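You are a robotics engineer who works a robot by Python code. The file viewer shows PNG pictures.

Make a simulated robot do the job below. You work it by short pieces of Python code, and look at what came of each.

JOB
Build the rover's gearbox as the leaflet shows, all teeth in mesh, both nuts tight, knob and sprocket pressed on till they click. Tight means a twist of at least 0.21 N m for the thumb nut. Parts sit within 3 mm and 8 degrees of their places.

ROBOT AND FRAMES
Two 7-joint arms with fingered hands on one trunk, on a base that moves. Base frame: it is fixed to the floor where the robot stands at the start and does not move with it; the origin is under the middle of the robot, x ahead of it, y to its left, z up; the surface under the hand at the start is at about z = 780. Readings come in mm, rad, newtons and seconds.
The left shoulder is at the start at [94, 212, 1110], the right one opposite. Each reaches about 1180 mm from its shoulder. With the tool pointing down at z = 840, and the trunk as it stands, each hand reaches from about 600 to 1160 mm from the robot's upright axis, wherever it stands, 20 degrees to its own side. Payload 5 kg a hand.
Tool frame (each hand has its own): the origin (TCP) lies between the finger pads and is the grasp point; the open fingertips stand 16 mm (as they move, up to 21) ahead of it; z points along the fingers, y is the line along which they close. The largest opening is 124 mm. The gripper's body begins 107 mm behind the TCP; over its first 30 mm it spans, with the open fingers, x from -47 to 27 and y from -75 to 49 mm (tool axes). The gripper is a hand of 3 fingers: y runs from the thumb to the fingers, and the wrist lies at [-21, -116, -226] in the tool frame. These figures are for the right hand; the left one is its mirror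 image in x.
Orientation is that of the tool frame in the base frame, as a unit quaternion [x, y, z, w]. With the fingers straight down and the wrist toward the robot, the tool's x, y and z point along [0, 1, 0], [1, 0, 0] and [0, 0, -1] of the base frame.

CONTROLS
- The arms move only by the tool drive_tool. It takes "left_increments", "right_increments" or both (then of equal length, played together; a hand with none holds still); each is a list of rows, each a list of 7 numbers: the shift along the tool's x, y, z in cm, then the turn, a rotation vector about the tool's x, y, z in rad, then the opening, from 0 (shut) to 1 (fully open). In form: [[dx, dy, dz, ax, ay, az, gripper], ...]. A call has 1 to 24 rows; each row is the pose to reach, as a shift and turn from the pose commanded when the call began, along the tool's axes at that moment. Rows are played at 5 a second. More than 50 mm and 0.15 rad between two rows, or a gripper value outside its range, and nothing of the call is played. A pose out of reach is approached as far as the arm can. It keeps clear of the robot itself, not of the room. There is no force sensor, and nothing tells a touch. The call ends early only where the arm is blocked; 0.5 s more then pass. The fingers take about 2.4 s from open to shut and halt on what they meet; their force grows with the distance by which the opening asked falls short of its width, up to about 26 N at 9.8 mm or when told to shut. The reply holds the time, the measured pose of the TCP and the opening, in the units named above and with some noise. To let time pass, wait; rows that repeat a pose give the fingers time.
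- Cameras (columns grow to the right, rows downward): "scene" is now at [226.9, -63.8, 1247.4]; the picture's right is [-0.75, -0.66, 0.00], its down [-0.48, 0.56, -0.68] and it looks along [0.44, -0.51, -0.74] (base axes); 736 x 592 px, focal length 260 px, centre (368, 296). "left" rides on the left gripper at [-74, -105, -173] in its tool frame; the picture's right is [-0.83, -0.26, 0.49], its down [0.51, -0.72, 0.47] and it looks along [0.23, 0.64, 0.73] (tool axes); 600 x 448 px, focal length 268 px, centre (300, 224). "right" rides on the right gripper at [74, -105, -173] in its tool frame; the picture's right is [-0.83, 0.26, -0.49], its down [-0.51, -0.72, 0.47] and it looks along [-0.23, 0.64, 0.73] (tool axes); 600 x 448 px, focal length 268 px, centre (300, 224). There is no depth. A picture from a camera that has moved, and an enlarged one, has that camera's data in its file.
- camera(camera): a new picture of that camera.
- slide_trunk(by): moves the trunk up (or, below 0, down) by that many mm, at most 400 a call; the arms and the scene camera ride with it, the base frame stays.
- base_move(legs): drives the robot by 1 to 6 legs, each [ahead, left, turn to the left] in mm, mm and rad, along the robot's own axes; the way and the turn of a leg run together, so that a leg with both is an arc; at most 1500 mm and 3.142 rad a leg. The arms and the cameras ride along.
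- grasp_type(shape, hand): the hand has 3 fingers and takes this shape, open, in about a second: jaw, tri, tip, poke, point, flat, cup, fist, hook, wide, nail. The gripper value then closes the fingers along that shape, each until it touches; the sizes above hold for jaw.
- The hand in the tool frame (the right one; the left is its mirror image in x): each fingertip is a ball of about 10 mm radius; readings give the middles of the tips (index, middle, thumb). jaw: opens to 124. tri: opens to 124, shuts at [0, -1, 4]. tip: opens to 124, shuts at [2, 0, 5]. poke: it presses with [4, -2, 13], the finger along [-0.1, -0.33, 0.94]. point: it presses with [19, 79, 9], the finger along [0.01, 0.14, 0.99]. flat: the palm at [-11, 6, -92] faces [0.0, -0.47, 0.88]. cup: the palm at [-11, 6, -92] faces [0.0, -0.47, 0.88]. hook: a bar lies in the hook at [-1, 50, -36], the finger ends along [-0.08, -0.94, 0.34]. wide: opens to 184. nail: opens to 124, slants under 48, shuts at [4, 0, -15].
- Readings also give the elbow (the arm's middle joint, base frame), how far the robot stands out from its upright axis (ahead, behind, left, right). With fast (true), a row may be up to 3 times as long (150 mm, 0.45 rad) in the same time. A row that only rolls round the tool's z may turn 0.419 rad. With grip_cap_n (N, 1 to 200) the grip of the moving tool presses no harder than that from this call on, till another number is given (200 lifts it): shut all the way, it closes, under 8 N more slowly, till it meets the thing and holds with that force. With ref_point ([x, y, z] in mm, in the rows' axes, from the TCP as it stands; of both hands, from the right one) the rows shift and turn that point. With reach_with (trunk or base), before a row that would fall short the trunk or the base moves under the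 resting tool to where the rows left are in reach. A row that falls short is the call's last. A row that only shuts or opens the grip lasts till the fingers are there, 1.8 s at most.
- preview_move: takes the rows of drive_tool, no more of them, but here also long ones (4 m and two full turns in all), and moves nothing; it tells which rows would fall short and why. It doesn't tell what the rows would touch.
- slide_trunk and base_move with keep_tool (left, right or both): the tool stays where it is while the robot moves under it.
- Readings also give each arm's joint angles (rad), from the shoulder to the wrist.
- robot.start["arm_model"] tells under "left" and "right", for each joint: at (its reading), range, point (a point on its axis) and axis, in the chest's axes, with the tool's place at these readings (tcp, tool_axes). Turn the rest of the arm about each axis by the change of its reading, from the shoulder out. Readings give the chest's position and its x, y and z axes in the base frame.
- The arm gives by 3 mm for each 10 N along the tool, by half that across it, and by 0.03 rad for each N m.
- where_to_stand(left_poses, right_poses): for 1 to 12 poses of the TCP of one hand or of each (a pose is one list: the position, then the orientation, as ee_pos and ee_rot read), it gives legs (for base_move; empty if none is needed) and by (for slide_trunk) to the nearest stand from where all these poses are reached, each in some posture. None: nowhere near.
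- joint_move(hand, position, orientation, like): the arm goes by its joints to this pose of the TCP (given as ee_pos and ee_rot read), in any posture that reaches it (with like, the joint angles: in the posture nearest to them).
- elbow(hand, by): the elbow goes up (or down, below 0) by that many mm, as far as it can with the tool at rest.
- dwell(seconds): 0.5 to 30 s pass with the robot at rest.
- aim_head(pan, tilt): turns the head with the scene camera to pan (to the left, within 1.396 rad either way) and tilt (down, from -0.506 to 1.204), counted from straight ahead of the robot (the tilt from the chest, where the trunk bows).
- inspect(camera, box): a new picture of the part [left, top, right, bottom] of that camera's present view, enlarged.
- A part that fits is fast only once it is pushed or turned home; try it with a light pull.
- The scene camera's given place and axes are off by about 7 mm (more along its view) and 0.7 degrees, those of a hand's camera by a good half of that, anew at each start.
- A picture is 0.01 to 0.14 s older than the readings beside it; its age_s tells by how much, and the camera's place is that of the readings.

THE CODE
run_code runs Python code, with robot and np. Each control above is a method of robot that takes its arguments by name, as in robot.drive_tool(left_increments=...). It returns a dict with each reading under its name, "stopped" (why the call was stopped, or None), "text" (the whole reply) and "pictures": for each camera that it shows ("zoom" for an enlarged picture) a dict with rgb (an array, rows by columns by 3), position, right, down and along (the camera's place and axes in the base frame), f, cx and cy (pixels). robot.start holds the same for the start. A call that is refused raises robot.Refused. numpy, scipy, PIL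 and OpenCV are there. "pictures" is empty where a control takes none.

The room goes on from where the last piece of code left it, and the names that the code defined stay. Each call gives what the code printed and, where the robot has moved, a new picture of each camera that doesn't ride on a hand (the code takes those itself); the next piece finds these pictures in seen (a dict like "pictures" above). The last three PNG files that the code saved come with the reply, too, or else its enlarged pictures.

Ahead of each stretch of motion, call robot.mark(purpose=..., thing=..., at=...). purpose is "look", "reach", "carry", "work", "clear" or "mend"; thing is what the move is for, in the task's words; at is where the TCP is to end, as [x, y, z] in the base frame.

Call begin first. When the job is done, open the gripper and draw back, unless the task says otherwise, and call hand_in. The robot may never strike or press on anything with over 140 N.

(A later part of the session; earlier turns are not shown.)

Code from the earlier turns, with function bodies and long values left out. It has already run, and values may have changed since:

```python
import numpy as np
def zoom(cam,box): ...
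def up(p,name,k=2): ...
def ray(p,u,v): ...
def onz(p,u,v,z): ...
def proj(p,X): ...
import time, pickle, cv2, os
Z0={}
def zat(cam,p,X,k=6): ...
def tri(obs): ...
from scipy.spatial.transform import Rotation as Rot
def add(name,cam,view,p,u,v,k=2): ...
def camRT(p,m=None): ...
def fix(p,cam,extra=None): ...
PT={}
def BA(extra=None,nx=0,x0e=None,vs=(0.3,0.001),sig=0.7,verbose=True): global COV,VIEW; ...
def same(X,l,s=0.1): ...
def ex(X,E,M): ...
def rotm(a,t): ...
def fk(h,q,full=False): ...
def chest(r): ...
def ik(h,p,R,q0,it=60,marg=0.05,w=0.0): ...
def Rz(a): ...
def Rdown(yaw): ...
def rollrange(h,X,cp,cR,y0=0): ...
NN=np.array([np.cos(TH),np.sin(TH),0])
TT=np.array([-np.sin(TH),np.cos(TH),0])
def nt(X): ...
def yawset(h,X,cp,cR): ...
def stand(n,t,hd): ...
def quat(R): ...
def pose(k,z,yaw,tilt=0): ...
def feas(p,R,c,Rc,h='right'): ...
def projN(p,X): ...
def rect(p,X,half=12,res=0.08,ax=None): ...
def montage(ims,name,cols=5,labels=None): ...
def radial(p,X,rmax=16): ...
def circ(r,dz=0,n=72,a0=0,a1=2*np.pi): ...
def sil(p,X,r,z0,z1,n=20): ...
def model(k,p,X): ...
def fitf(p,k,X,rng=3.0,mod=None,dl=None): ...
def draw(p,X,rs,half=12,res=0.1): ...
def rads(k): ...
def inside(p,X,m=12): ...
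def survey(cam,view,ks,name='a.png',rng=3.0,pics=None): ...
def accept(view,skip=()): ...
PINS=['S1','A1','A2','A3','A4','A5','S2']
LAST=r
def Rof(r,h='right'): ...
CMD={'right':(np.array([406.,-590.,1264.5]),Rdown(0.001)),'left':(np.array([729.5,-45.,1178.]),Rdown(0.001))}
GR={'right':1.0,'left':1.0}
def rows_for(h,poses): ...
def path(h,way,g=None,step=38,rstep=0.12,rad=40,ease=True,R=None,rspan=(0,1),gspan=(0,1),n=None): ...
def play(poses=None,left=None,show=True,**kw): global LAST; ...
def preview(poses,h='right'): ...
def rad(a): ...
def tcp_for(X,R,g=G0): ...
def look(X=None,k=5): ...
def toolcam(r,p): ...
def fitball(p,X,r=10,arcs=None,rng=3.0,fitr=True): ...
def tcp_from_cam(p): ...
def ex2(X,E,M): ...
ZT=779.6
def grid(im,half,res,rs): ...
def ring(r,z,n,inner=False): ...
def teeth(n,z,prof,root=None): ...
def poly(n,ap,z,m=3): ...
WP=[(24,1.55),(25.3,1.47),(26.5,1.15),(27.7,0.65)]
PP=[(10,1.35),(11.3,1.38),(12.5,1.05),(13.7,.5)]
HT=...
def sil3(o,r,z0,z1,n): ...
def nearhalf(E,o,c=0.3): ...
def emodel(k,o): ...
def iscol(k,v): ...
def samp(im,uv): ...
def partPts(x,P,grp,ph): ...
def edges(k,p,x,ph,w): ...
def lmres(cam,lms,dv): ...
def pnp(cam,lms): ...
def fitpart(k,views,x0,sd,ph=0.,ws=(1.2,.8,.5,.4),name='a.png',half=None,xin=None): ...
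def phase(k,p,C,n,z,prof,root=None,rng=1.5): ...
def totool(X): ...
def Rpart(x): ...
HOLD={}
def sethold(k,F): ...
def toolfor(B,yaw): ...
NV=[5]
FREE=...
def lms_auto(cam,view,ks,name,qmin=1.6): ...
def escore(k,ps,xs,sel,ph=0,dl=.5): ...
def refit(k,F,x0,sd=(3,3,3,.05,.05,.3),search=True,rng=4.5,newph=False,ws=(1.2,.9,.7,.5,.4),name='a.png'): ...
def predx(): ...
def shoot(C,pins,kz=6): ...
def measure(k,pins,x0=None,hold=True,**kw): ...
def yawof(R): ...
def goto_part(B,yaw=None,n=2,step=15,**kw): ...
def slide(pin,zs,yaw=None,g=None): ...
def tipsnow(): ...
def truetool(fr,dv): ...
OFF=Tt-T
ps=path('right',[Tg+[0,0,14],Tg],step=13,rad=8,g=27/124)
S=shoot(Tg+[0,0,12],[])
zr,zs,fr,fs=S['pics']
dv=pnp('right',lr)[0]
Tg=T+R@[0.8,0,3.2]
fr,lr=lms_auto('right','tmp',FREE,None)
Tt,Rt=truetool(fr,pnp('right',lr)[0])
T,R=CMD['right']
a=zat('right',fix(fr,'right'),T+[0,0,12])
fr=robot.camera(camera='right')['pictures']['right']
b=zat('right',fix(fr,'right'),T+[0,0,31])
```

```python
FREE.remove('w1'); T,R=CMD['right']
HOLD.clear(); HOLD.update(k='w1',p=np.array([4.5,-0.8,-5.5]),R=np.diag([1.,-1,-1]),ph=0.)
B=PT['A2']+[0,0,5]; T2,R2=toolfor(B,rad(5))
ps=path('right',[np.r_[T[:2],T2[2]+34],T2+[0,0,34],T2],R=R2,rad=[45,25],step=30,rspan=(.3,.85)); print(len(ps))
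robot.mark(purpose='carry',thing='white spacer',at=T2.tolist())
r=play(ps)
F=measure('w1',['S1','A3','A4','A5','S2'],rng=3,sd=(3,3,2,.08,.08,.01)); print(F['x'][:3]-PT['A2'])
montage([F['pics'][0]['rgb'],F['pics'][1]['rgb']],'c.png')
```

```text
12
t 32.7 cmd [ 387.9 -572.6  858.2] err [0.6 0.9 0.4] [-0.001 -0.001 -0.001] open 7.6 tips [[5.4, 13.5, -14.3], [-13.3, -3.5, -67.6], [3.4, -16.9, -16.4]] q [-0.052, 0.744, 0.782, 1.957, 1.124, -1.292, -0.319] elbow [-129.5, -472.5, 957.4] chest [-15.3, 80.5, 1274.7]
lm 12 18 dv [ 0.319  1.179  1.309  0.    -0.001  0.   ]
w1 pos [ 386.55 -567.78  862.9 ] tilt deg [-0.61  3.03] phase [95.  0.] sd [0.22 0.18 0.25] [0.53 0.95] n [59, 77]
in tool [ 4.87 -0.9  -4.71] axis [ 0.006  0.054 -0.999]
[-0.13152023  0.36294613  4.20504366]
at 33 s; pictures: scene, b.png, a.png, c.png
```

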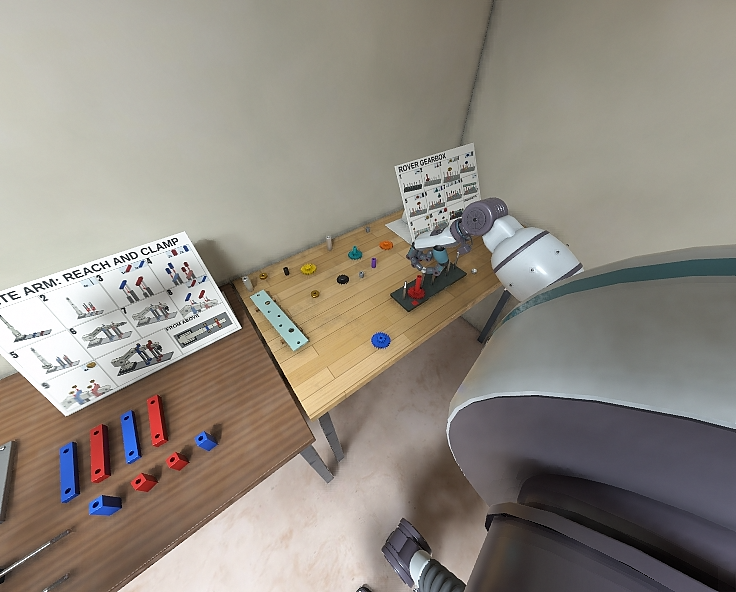

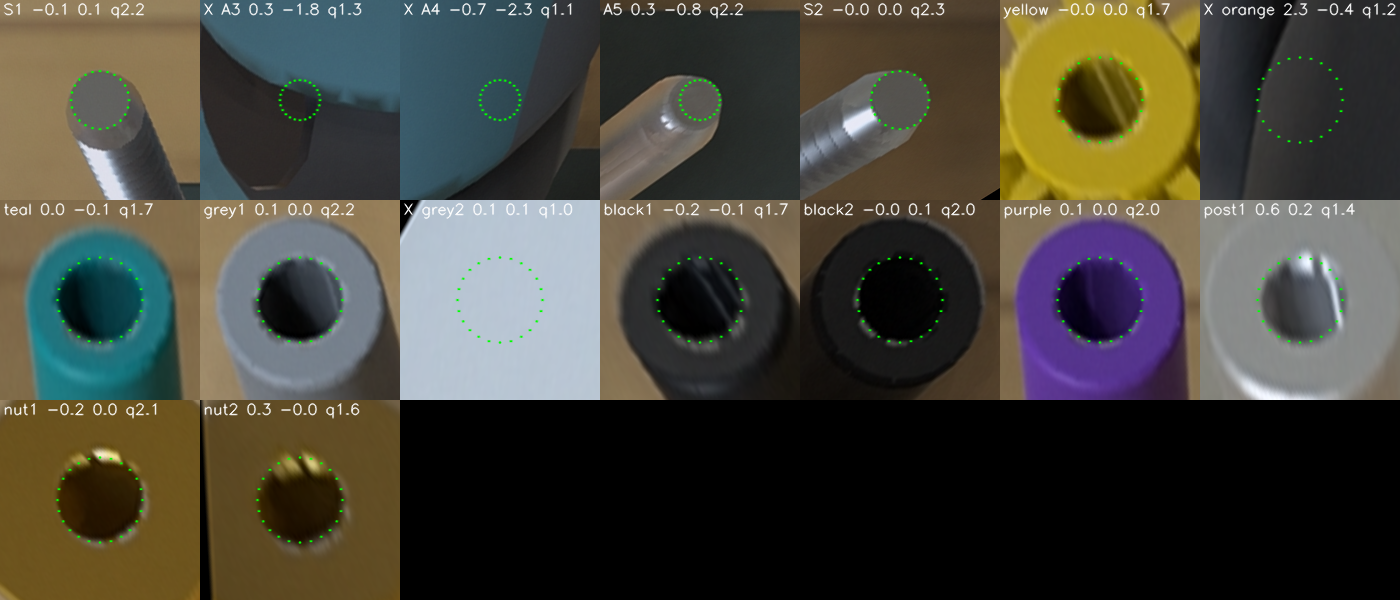

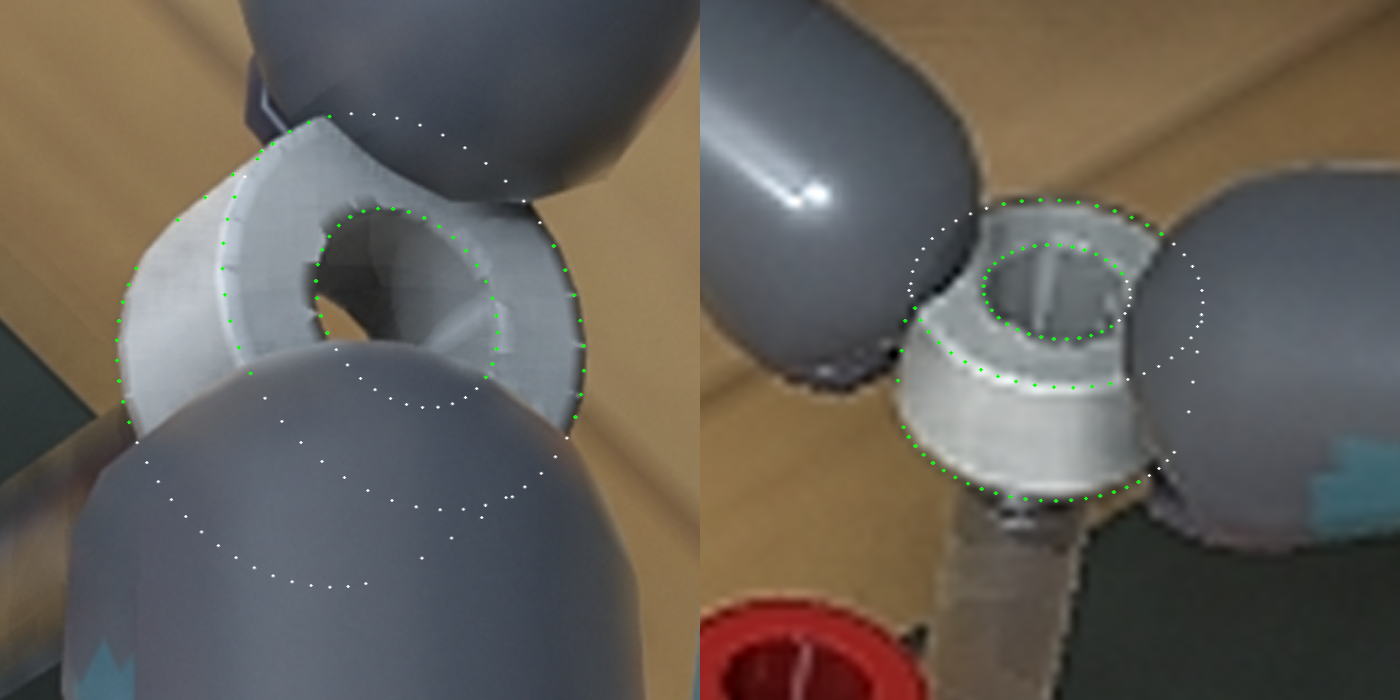

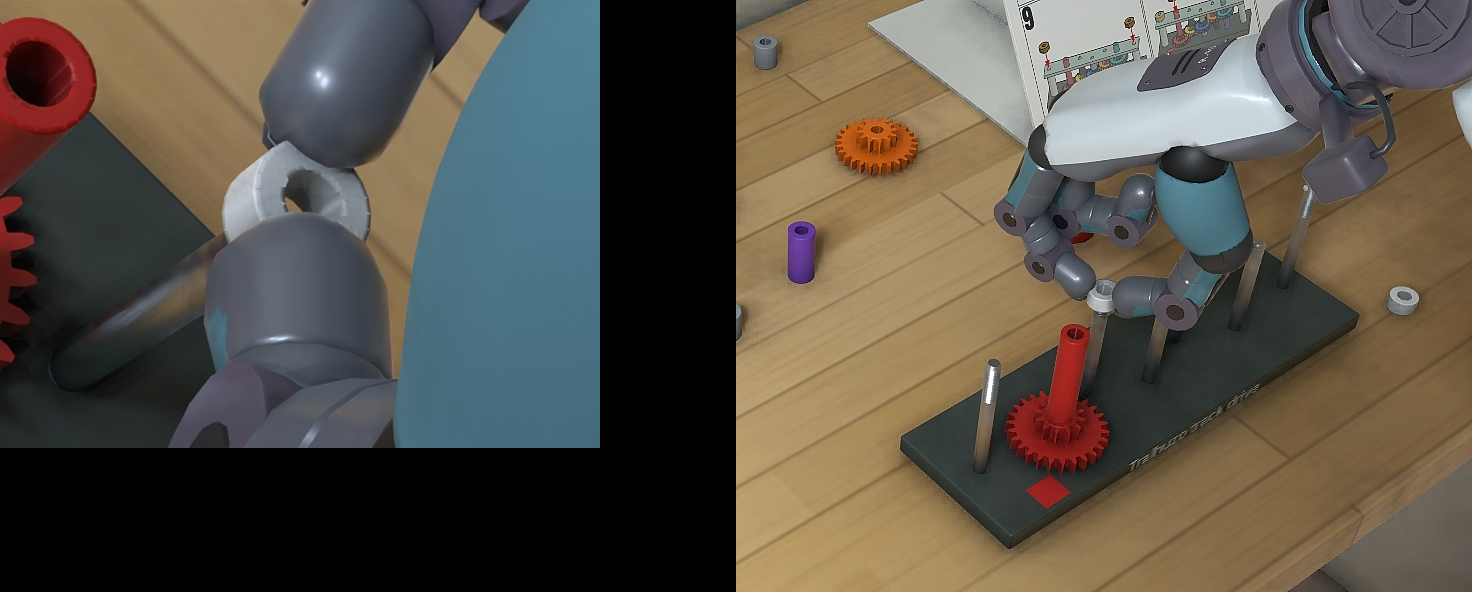

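```python
def soften(f):
    a=HOLD['R'][:,2]; c=np.cross(a,[0,0,-1.]); HOLD['R']=Rot.from_rotvec(c*f).as_matrix()@HOLD['R']
soften(0.5)
z0=PT['A2'][2]
r=play(slide('A2',z0+np.array([2,-0.5,-3.5,-8,-14,-20])))
F=measure('w1',['S1','A5','S2'],rng=3,sd=(3,3,2,.08,.08,.01)); print(F['x'][:3]-PT['A2'])
```

```text
t 34.2 cmd [ 388.1 -572.9  834. ] err [0.9 2.  1.1] [ 0.003 -0.    -0.002] open 7.6 tips [[5.4, 13.5, -14.3], [-13.3, -3.5, -67.6], [3.4, -16.9, -16.4]] q [-0.044, 0.7, 0.766, 1.93, 1.117, -1.251, -0.368] elbow [-133.8, -457.8, 944.8] chest [-15.8, 81.8, 1276.8]
lm 11 18 dv [ 1.308  1.689  0.6    0.001  0.    -0.001]
w1 pos [ 385.84 -567.52  839.73] tilt deg [-1.03  3.04] phase [95.  0.] sd [0.39 0.22 0.41] [0.84 1.41] n [21, 15]
in tool [ 5.56 -1.66 -5.75] axis [ 0.016  0.081 -0.997]
[ -0.84595012   0.61729132 -18.97179313]
at 34 s; pictures: scene, b.png, a.png
```

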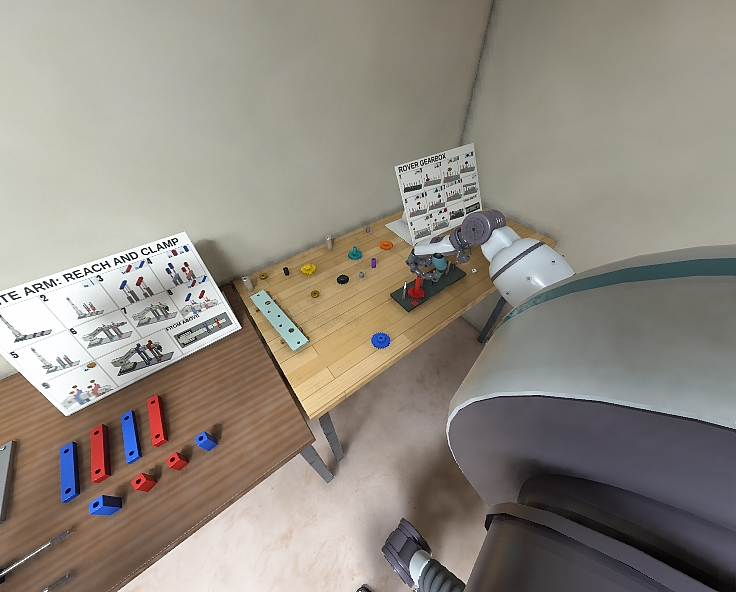

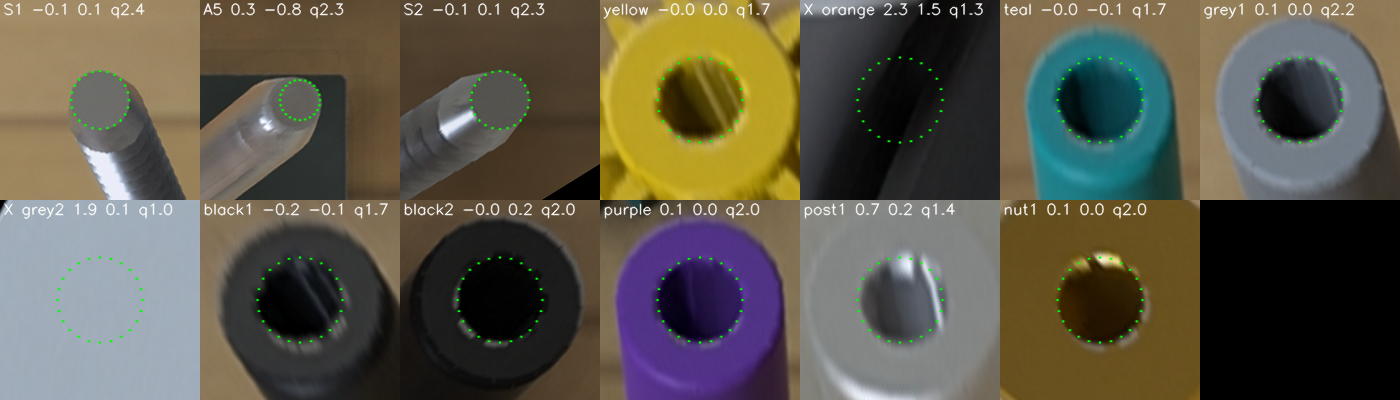

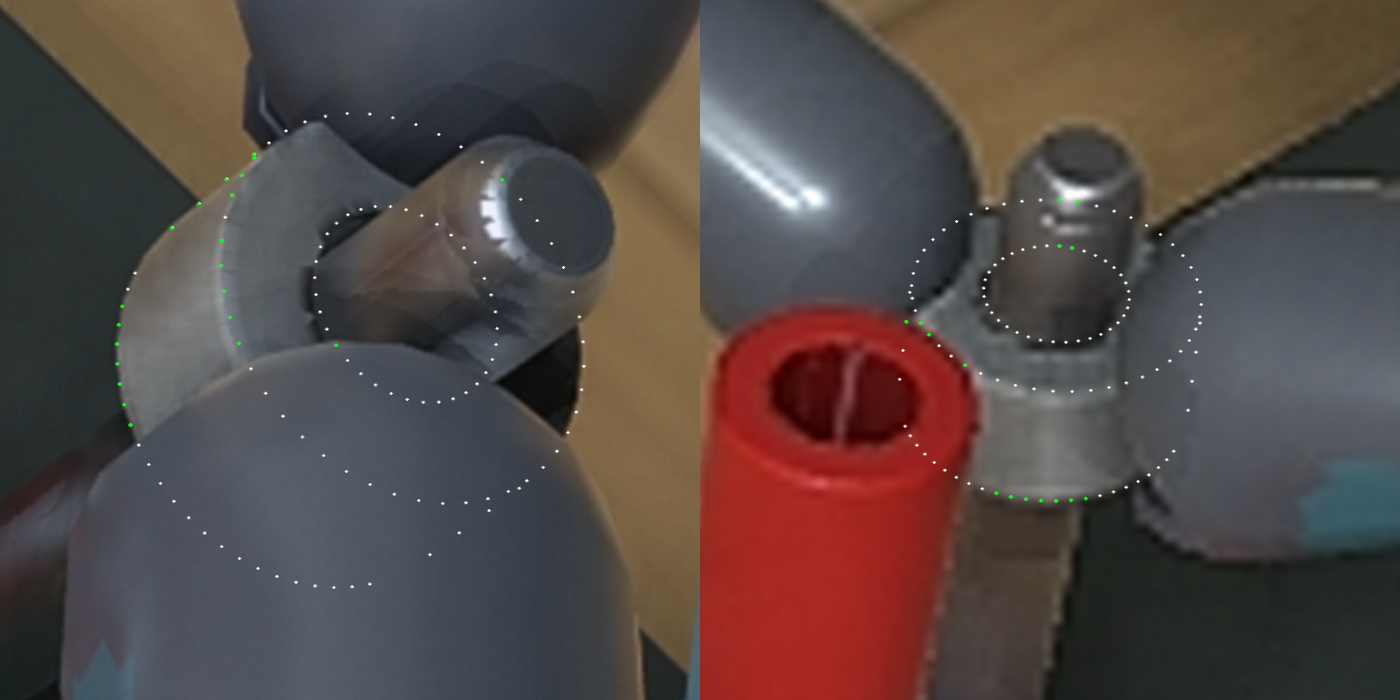

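```python
T,R=CMD['right']
robot.mark(purpose='clear',thing='white spacer',at=(T+[0,0,55]).tolist())
r=play([(T,R,22/124)])
OBST=lambda:[np.r_[PT[k][:2],z] for k in PINS for z in (876,840)]+[np.array([*(NN*n+TT*t)[:2],z]) for n,z in ((690,790),(740,880),(790,970),(840,1050)) for t in (-613,-700,-800,-900)]+[np.array([*(NN*n+TT*t)[:2],z]) for n,z in ((709,790),(760,880),(810,965),(860,1045)) for t in (78,150)]
def segd(P,a,b):
    P=np.array(P); t=np.clip((P-a)@(b-a)/((b-a)@(b-a)),0,1); return np.linalg.norm(P-a-t[:,None]*(b-a),axis=1)
def armcheck(ps,q=None,verbose=True):
    c,Rc=chest(LAST); q=np.array(LAST['right_joint angles']) if q is None else q; O=OBST(); worst=(1e9,)
    for i,(p,R,g) in enumerate(ps):
        q,ok=ik('right',Rc.T@(p-c),Rc.T@R,q,marg=0.02); P=fk('right',q,True)[2]@Rc.T+c; e,w=P[3],P[5]
        d=min(segd(O,e,e+(w-e)*.62).min()-74,segd(O,e,w).min()-52,segd(O,w,p+R@[0,-10,-125]).min()-48)
        if d<worst[0]: worst=(round(d),i)
        if not ok: print('ik fails at row',i)
    if verbose: print('arm clearance',worst,'end elbow',e.round(0),'q',q.round(2))
    return worst[0]
def gearphase(k,p):
    C=np.r_[PT[k][:2],PT[k][2]-HT[k]]
    a=phase(k,p,C,26,8,WP,23.5,rng=.5)[1]; b=phase(k,p,C,12,17.3,PP,None,.5)[1]; return a,b
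fs=robot.camera(camera='scene')['pictures']['scene']; zs=zat('scene',fix(fs,'scene'),np.r_[PT['A2'][:2],810]); up(zs,'a.png')
GP={}
for k,z in (('yellow','s1'),('blue','s3'),('orange','s2'),('teal','s2')):
    GP[k]=gearphase(k,fix(Z0[z],'scene',VIEW['scene0'])); print(k,np.degrees(GP[k]).round(1))
yw=GP['yellow'][1]+rad(15); yw-=rad(30)*np.round((yw-rad(-5))/rad(30)); print(np.degrees(yw))
Rw=Rdown(yw); Tw=tcp_for(np.r_[PT['yellow'][:2],815],Rw,[4,-0.8,0])
ps=path('right',[T+[0,0,62],np.r_[Tw[:2],T[2]+50],Tw],R=Rw,g=38/124,rad=[25,70],step=44,rspan=(.15,.8),gspan=(.12,.6)); print(len(ps))
armcheck(ps+[(Tw-[0,0,35],Rw,0)]); preview(ps)
```

```text
t 35.7 cmd [ 388.1 -572.9  834. ] err [1.  1.2 1.9] [ 0.002 -0.002 -0.004] open 22.8 tips [[4.8, 20.8, -13.8], [-13.3, -3.9, -58.7], [2.3, -22.2, -15.6]] q [-0.044, 0.7, 0.766, 1.932, 1.117, -1.251, -0.368] elbow [-134.3, -458.5, 946.0] chest [-15.9, 81.8, 1276.8]
yellow [9.8 3.7]
blue [ 4.6 11.2]
orange [ 8.1 15. ]
teal [13.3  6.2]
-11.25
15
arm clearance (46, 15) end elbow [ 199. -412.  934.] q [ 0.87  0.65 -0.21  1.47  0.5  -1.18  0.32]
every row is in reach
right fingertips at the last pose, as now bent (base frame): [[776.0, -386.0, 831.0], [748.0, -399.0, 875.0], [733.0, -380.0, 833.0]]
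at 36 s; pictures: scene, a.png
```

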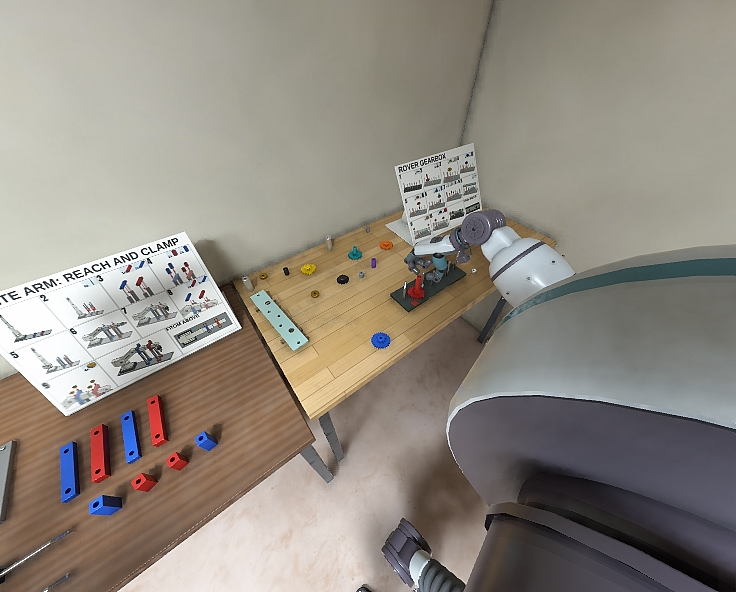

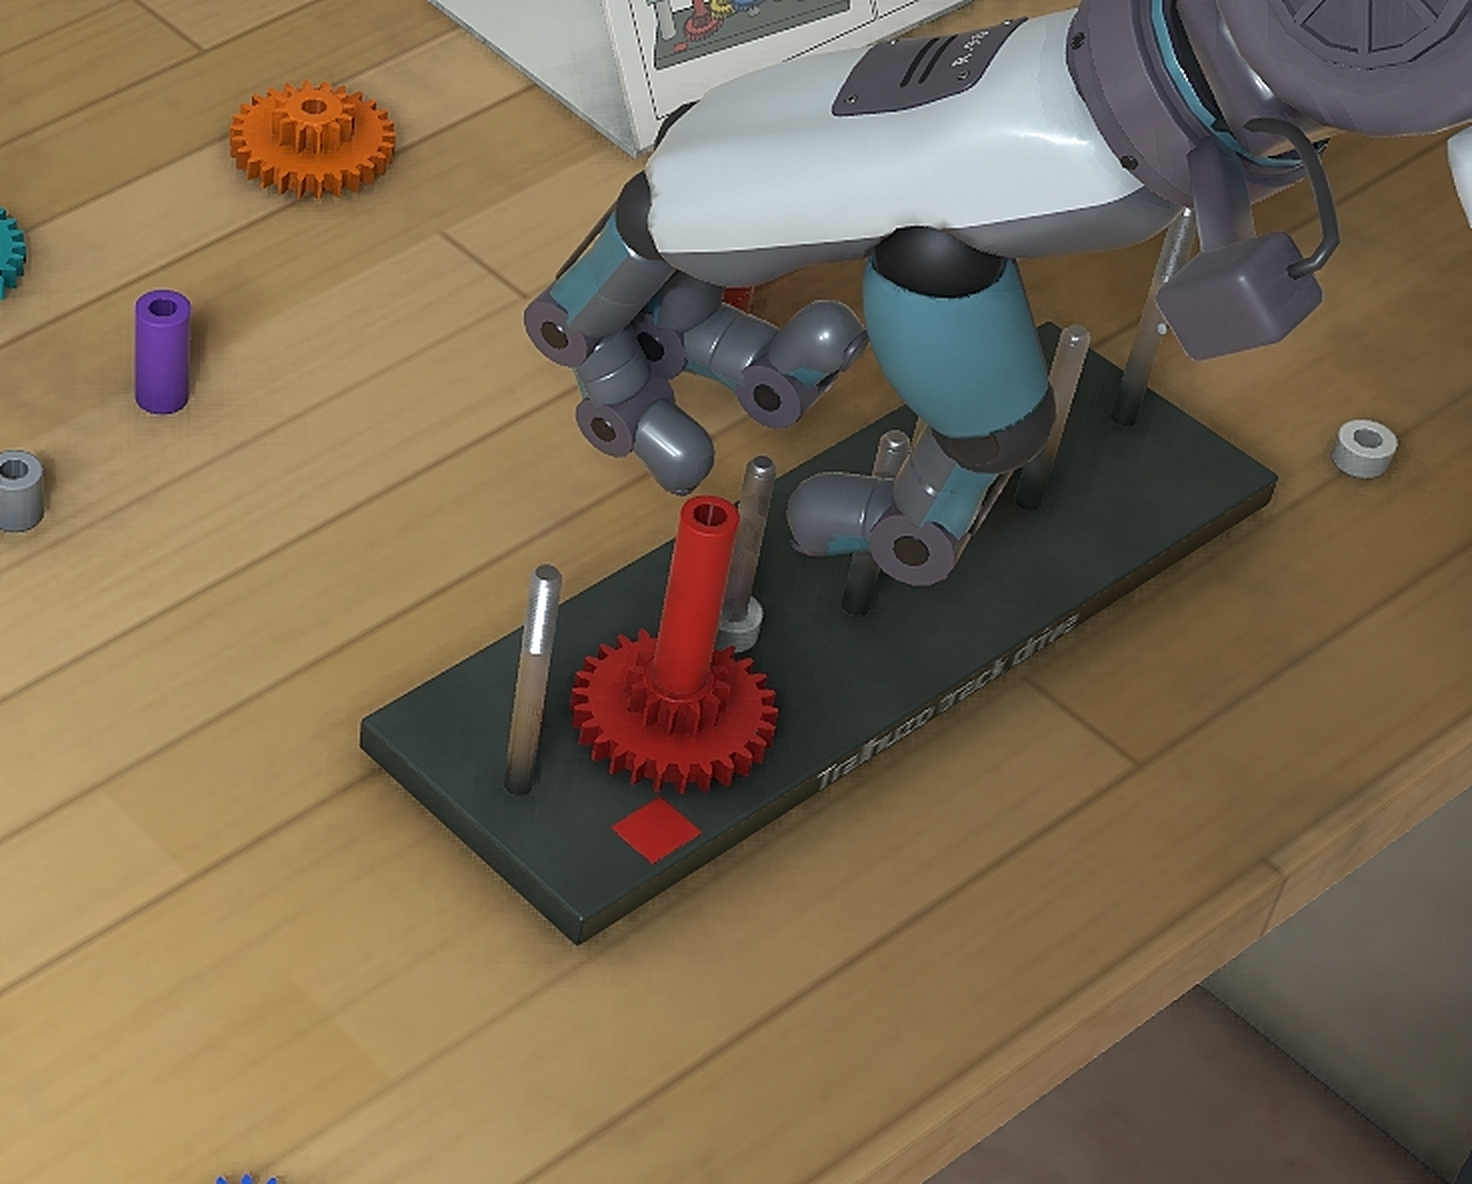

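```python
robot.mark(purpose='reach',thing='yellow gear',at=(Tw-[0,0,30]).tolist())
r=play(ps)
def where(k=None,pins=(),C=None):
    global OFF
    T,R=CMD['right']; NV[0]+=1
    fr,lr=lms_auto('right','right%d'%NV[0],list(pins)+FREE,'b.png'); Tt,Rt=truetool(fr,pnp('right',lr)[0]); OFF=Tt-T
    print('lm',len(lr),'true-cmd',OFF.round(2),Rot.from_matrix(Rt@R.T).as_rotvec().round(4),'part top in tool',None if k is None else ((PT[k]-Tt)@Rt).round(1))
    C=T if C is None else C
    a=zat('right',fix(fr,'right'),C,4); b=zat('scene',fix(robot.camera(camera='scene')['pictures']['scene'],'scene'),C)
    montage([cv2.resize(a['rgb'],(793,592),interpolation=cv2.INTER_CUBIC),b['rgb']],'a.png'); return Tt,Rt
Tt,Rt=where('yellow'); armcheck([(Tw-[0,0,35],Rw,0)])
```

```text
t 39.4 cmd [ 753.1 -389.1  815. ] err [-0.6  1.7  3.5] [-0.    -0.003  0.001] open 37.4 tips [[3.9, 29.2, -14.1], [-12.8, -4.0, -57.0], [2.7, -28.8, -15.9]] q [0.887, 0.646, -0.178, 1.52, 0.494, -1.258, 0.318] elbow [205.3, -411.9, 939.3] chest [-16.1, 81.8, 1276.8]
lm 5 true-cmd [-1.6   1.96  4.28] [-0.0008 -0.0008  0.0006] part top in tool [ 2.4  1.1 21.6]
arm clearance (47, 0) end elbow [ 199. -406.  929.] q [ 0.86  0.63 -0.19  1.47  0.48 -1.19  0.3 ]
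at 39 s; pictures: scene, b.png, a.png
```

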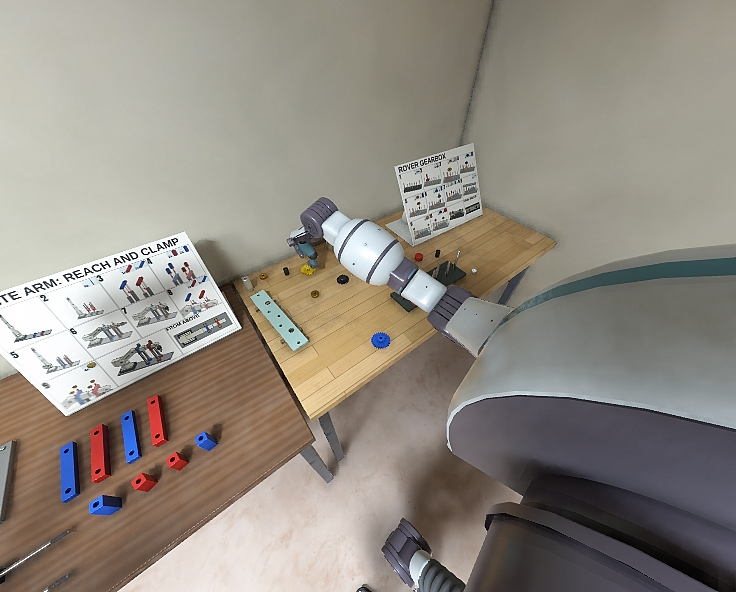

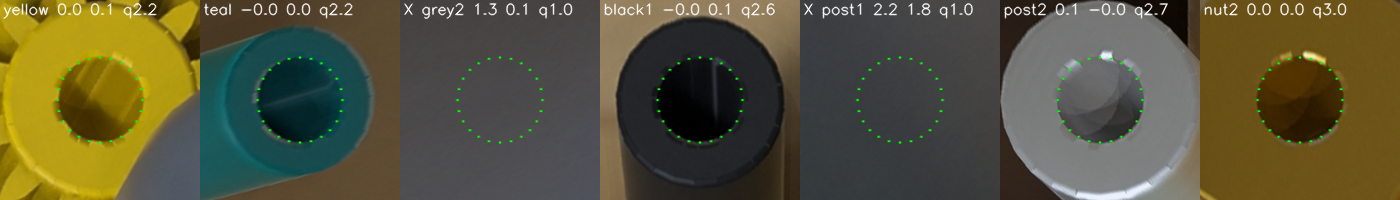

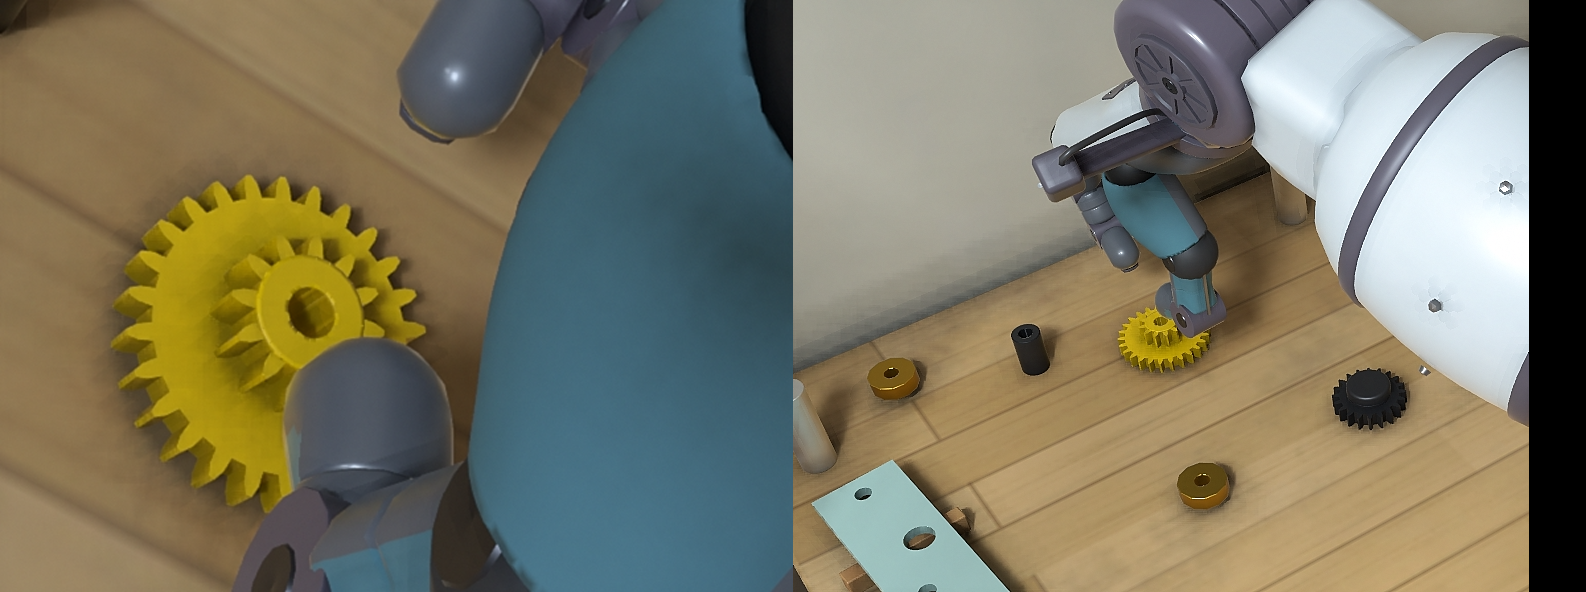

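```python
def nailpick(k,zsurf,cap=6,gx=(4,-0.8),lift=(4,11,19),press=0.0):
    T,R=CMD['right']
    Tg=tcp_for(np.r_[PT[k][:2],zsurf-4.3-press],R,[gx[0],gx[1],0])-OFF
    ps=path('right',[Tg+[0,0,12],Tg],step=13,rad=6)
    play(ps+[(Tg,R,0.0)],grip_cap_n=cap)
    a=zat('right',fix(robot.camera(camera='right')['pictures']['right'],'right'),Tg+[0,0,12],5)
    return Tg,a
Tg,a=nailpick('yellow',ZT+8.2); FREE.remove('yellow'); R=CMD['right'][1]
robot.mark(purpose='carry',thing='yellow gear',at=np.r_[PT['A2'][:2],806].tolist())
r=play([(Tg+[0,0,z],R,0.0) for z in (4,11,19)])
b=zat('right',fix(robot.camera(camera='right')['pictures']['right'],'right'),Tg+[0,0,31],5)
HOLD.clear(); HOLD.update(k='yellow',ph=0.)
F=measure('yellow',[],x0=np.r_[PT['yellow'][:2],ZT+19,0,0,GP['yellow'][0]],rng=3)
montage([a['rgb'],b['rgb']],'c.png')
```

```text
t 41.1 cmd [ 754.7 -391.1  779.2] err [0.6 1.4 3.2] [-0.003 -0.003  0.001] open 35.6 tips [[4.2, 27.8, -13.8], [-12.7, -4.3, -57.8], [2.9, -28.4, -16.8]] q [0.869, 0.627, -0.187, 1.464, 0.478, -1.19, 0.304] elbow [199.8, -407.4, 928.2] chest [-15.9, 81.9, 1276.7]
t 42.2 cmd [ 754.7 -391.1  798.2] err [2.9 1.2 2.8] [-0.    -0.003  0.001] open 35.0 tips [[4.2, 27.8, -13.8], [-13.1, -4.3, -69.8], [2.9, -28.4, -16.8]] q [0.883, 0.634, -0.183, 1.484, 0.485, -1.222, 0.305] elbow [205.0, -407.5, 932.1] chest [-15.9, 81.8, 1276.8]
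lm 4 11 dv [ 1.052  1.764 -0.127 -0.    -0.    -0.   ]
yellow pos [ 751.75 -384.19  798.59] tilt deg [ 0.02 -1.98] phase [11.7 -6.9] sd [0.18 0.14 0.23] [0.14 0.14] n [221, 202]
in tool [ 6.2  -4.23 -0.37] axis [-0.007 -0.034 -0.999]
at 42 s; pictures: scene, b.png, a.png, c.png
```

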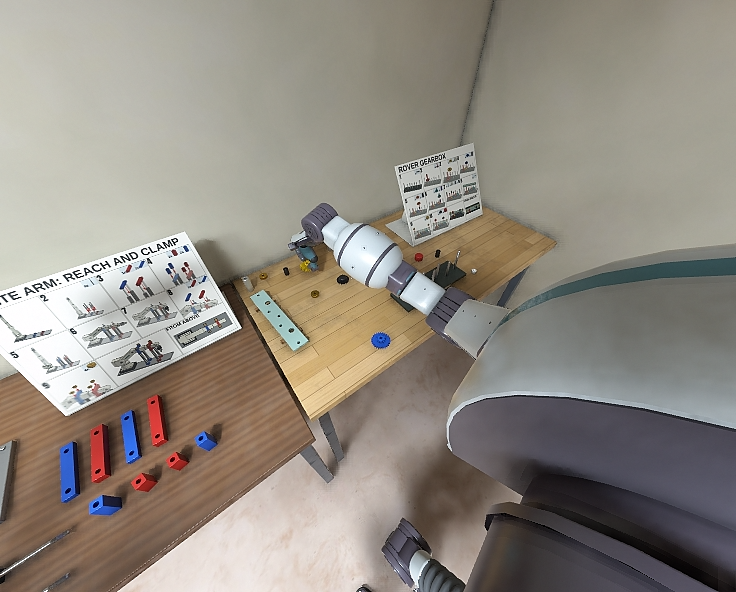

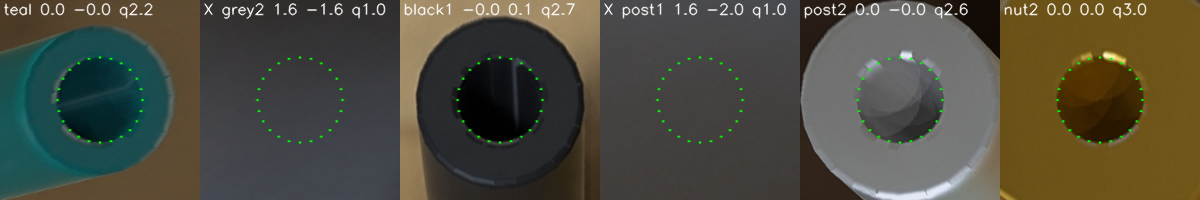

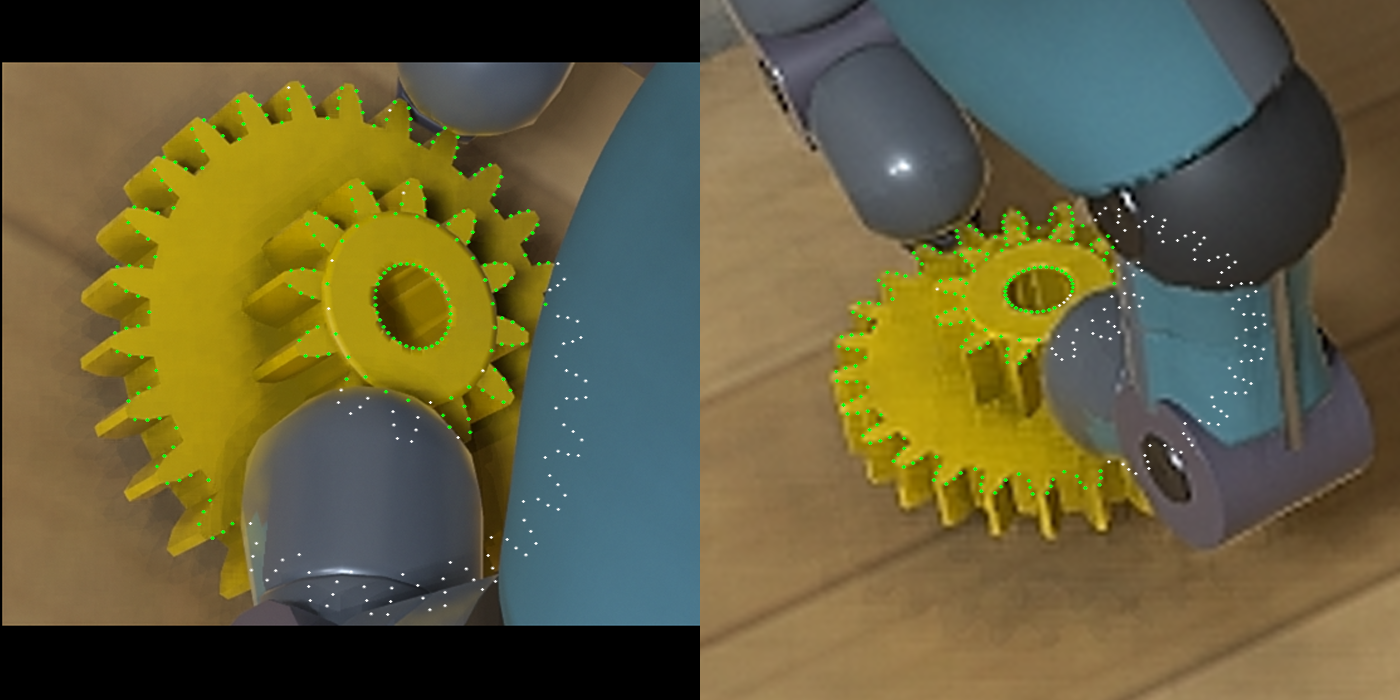

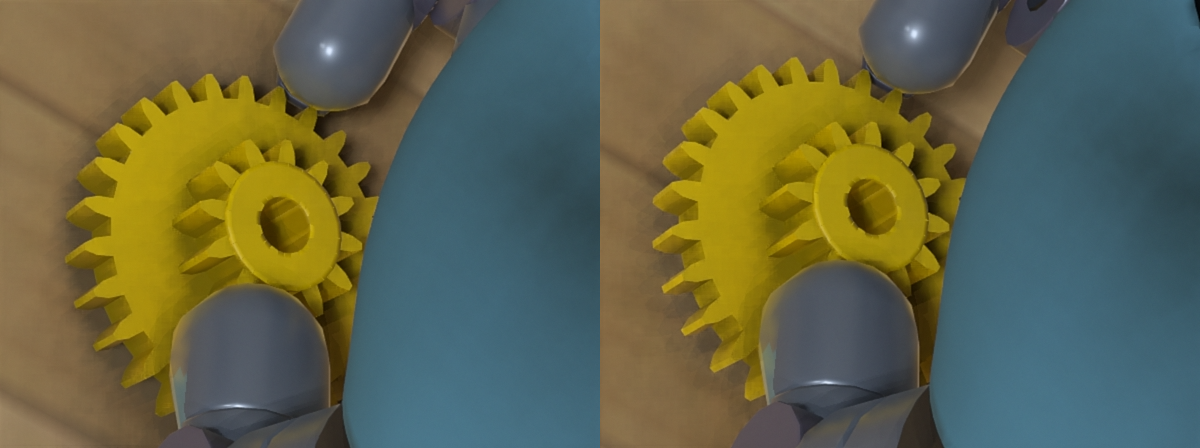

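```python
T,R=CMD['right']
robot.mark(purpose='mend',thing='yellow gear',at=(Tg+[0,0,1]).tolist())
r=play([(Tg+[0,0,z],R,0.0) for z in (11,4,0.8)]+[(Tg+[0,0,0.8],R,41/124),(Tg+[0,0,5],R,41/124)])
G=measure('yellow',[],x0=np.r_[F['x'][:2],ZT,0,0,F['x'][5]],rng=2,hold=False,sd=(3,3,.3,.005,.005,.3))
Tt,Rt=truetool(G['pics'][2],G['dv'][0]); OFF=Tt-CMD['right'][0]; print(OFF, ((G['x'][:3]-Tt)@Rt).round(1))
PT['yellow_old']=PT['yellow'].copy(); YP=np.r_[G['x'][:2],PT['yellow'][2]]
```

```text
t 44.3 cmd [ 754.7 -391.1  784.2] err [1.  2.  2.6] [-0.003 -0.003  0.001] open 40.4 tips [[4.0, 30.2, -14.2], [-12.6, -3.6, -58.2], [3.3, -30.7, -18.6]] q [0.873, 0.627, -0.185, 1.47, 0.48, -1.199, 0.304] elbow [203.8, -405.3, 929.9] chest [-16.0, 81.9, 1276.8]
lm 4 11 dv [-0.547  1.054 -0.364 -0.    -0.001 -0.001]
yellow pos [ 751.59 -384.42  779.66] tilt deg [-0.02 -0.2 ] phase [11.8 -6.8] sd [0.15 0.12 0.18] [0.12 0.12] n [239, 208]
[0.12279807 1.55368099 2.87888478] [ 4.4 -4.2  7.4]
at 44 s; pictures: scene, b.png, a.png
```

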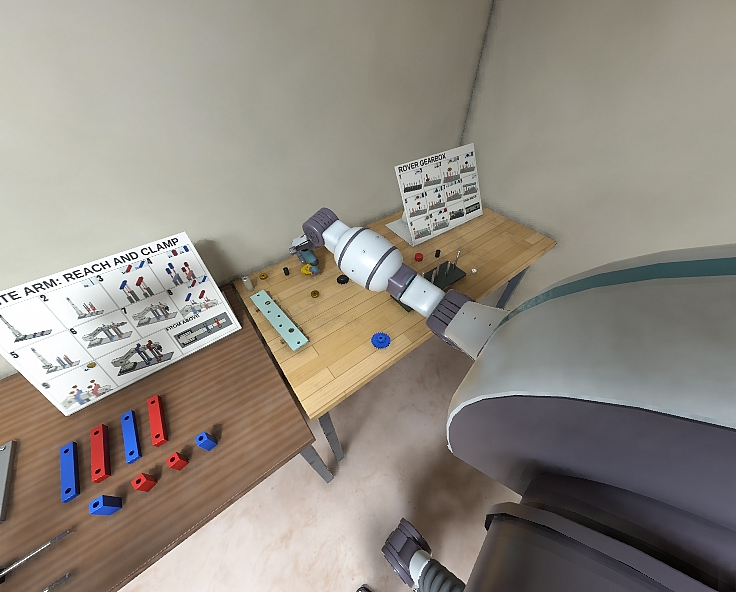

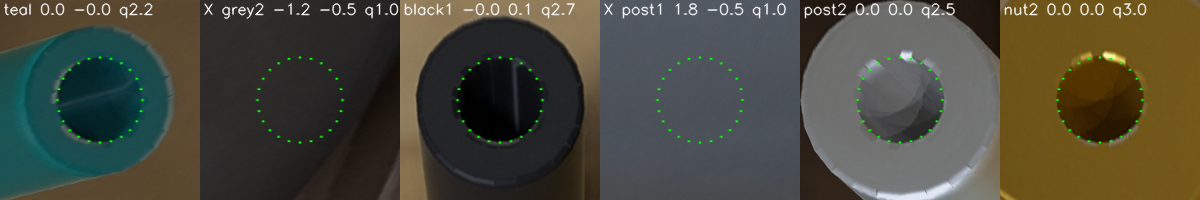

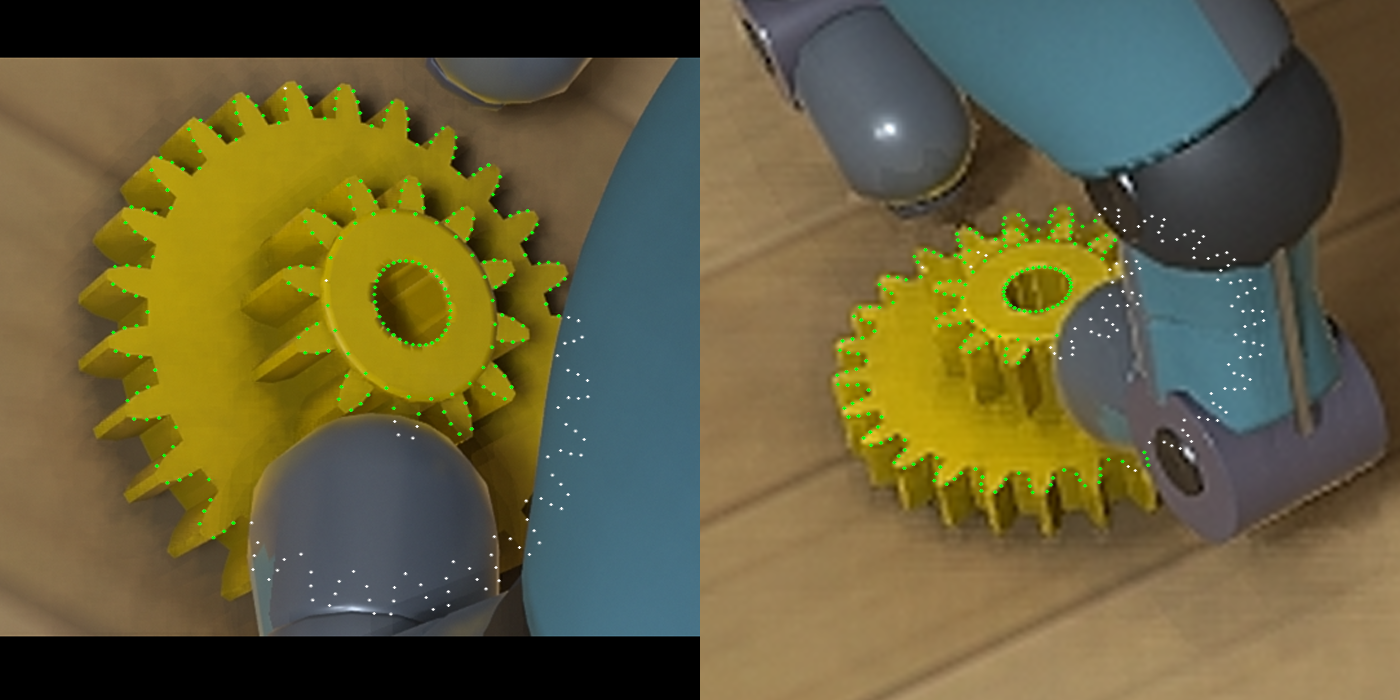

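```python
T,R=CMD['right']; T1=T+R@[0.7,-3.3,0]; Tg=T1+R@[0,0,3.2]
r=play([(T1,R,33/124),(T1,R,28/124),(Tg,R,28/124),(Tg,R,0.0)],grip_cap_n=6)
a=zat('right',fix(robot.camera(camera='right')['pictures']['right'],'right'),Tg+[0,0,12],5)
b=zat('scene',fix(robot.camera(camera='scene')['pictures']['scene'],'scene'),Tg+[0,0,12])
up(a,'c.png')
G=measure('yellow',[],x0=G['x'],rng=2,sd=(3,3,.5,.03,.03,.3))
Tt,Rt=truetool(G['pics'][2],G['dv'][0]); OFF=Tt-CMD['right'][0]; print(OFF, ((G['x'][:3]-Tt)@Rt).round(1))
```

```text
t 46.9 cmd [ 751.6 -389.8  781. ] err [1.9 1.2 1.9] [-0.003 -0.003  0.001] open 21.7 tips [[4.8, 18.6, -14.5], [-13.5, -5.1, -62.1], [3.1, -23.2, -17.4]] q [0.864, 0.627, -0.183, 1.475, 0.476, -1.196, 0.307] elbow [200.1, -407.0, 930.0] chest [-15.9, 81.8, 1276.8]
lm 4 12 dv [ 0.338  1.467  0.056 -0.001  0.    -0.001]
yellow pos [ 752.4  -384.44  779.59] tilt deg [-0.09 -0.25] phase [13.5 -7. ] sd [0.18 0.14 0.22] [0.16 0.15] n [194, 175]
in tool [ 5.38 -0.24  1.43] axis [ 0.001 -0.005 -1.   ]
[0.46307757 1.22017328 2.84879849] [ 4.1 -0.5  4.3]
at 47 s; pictures: scene, c.png, b.png, a.png
```

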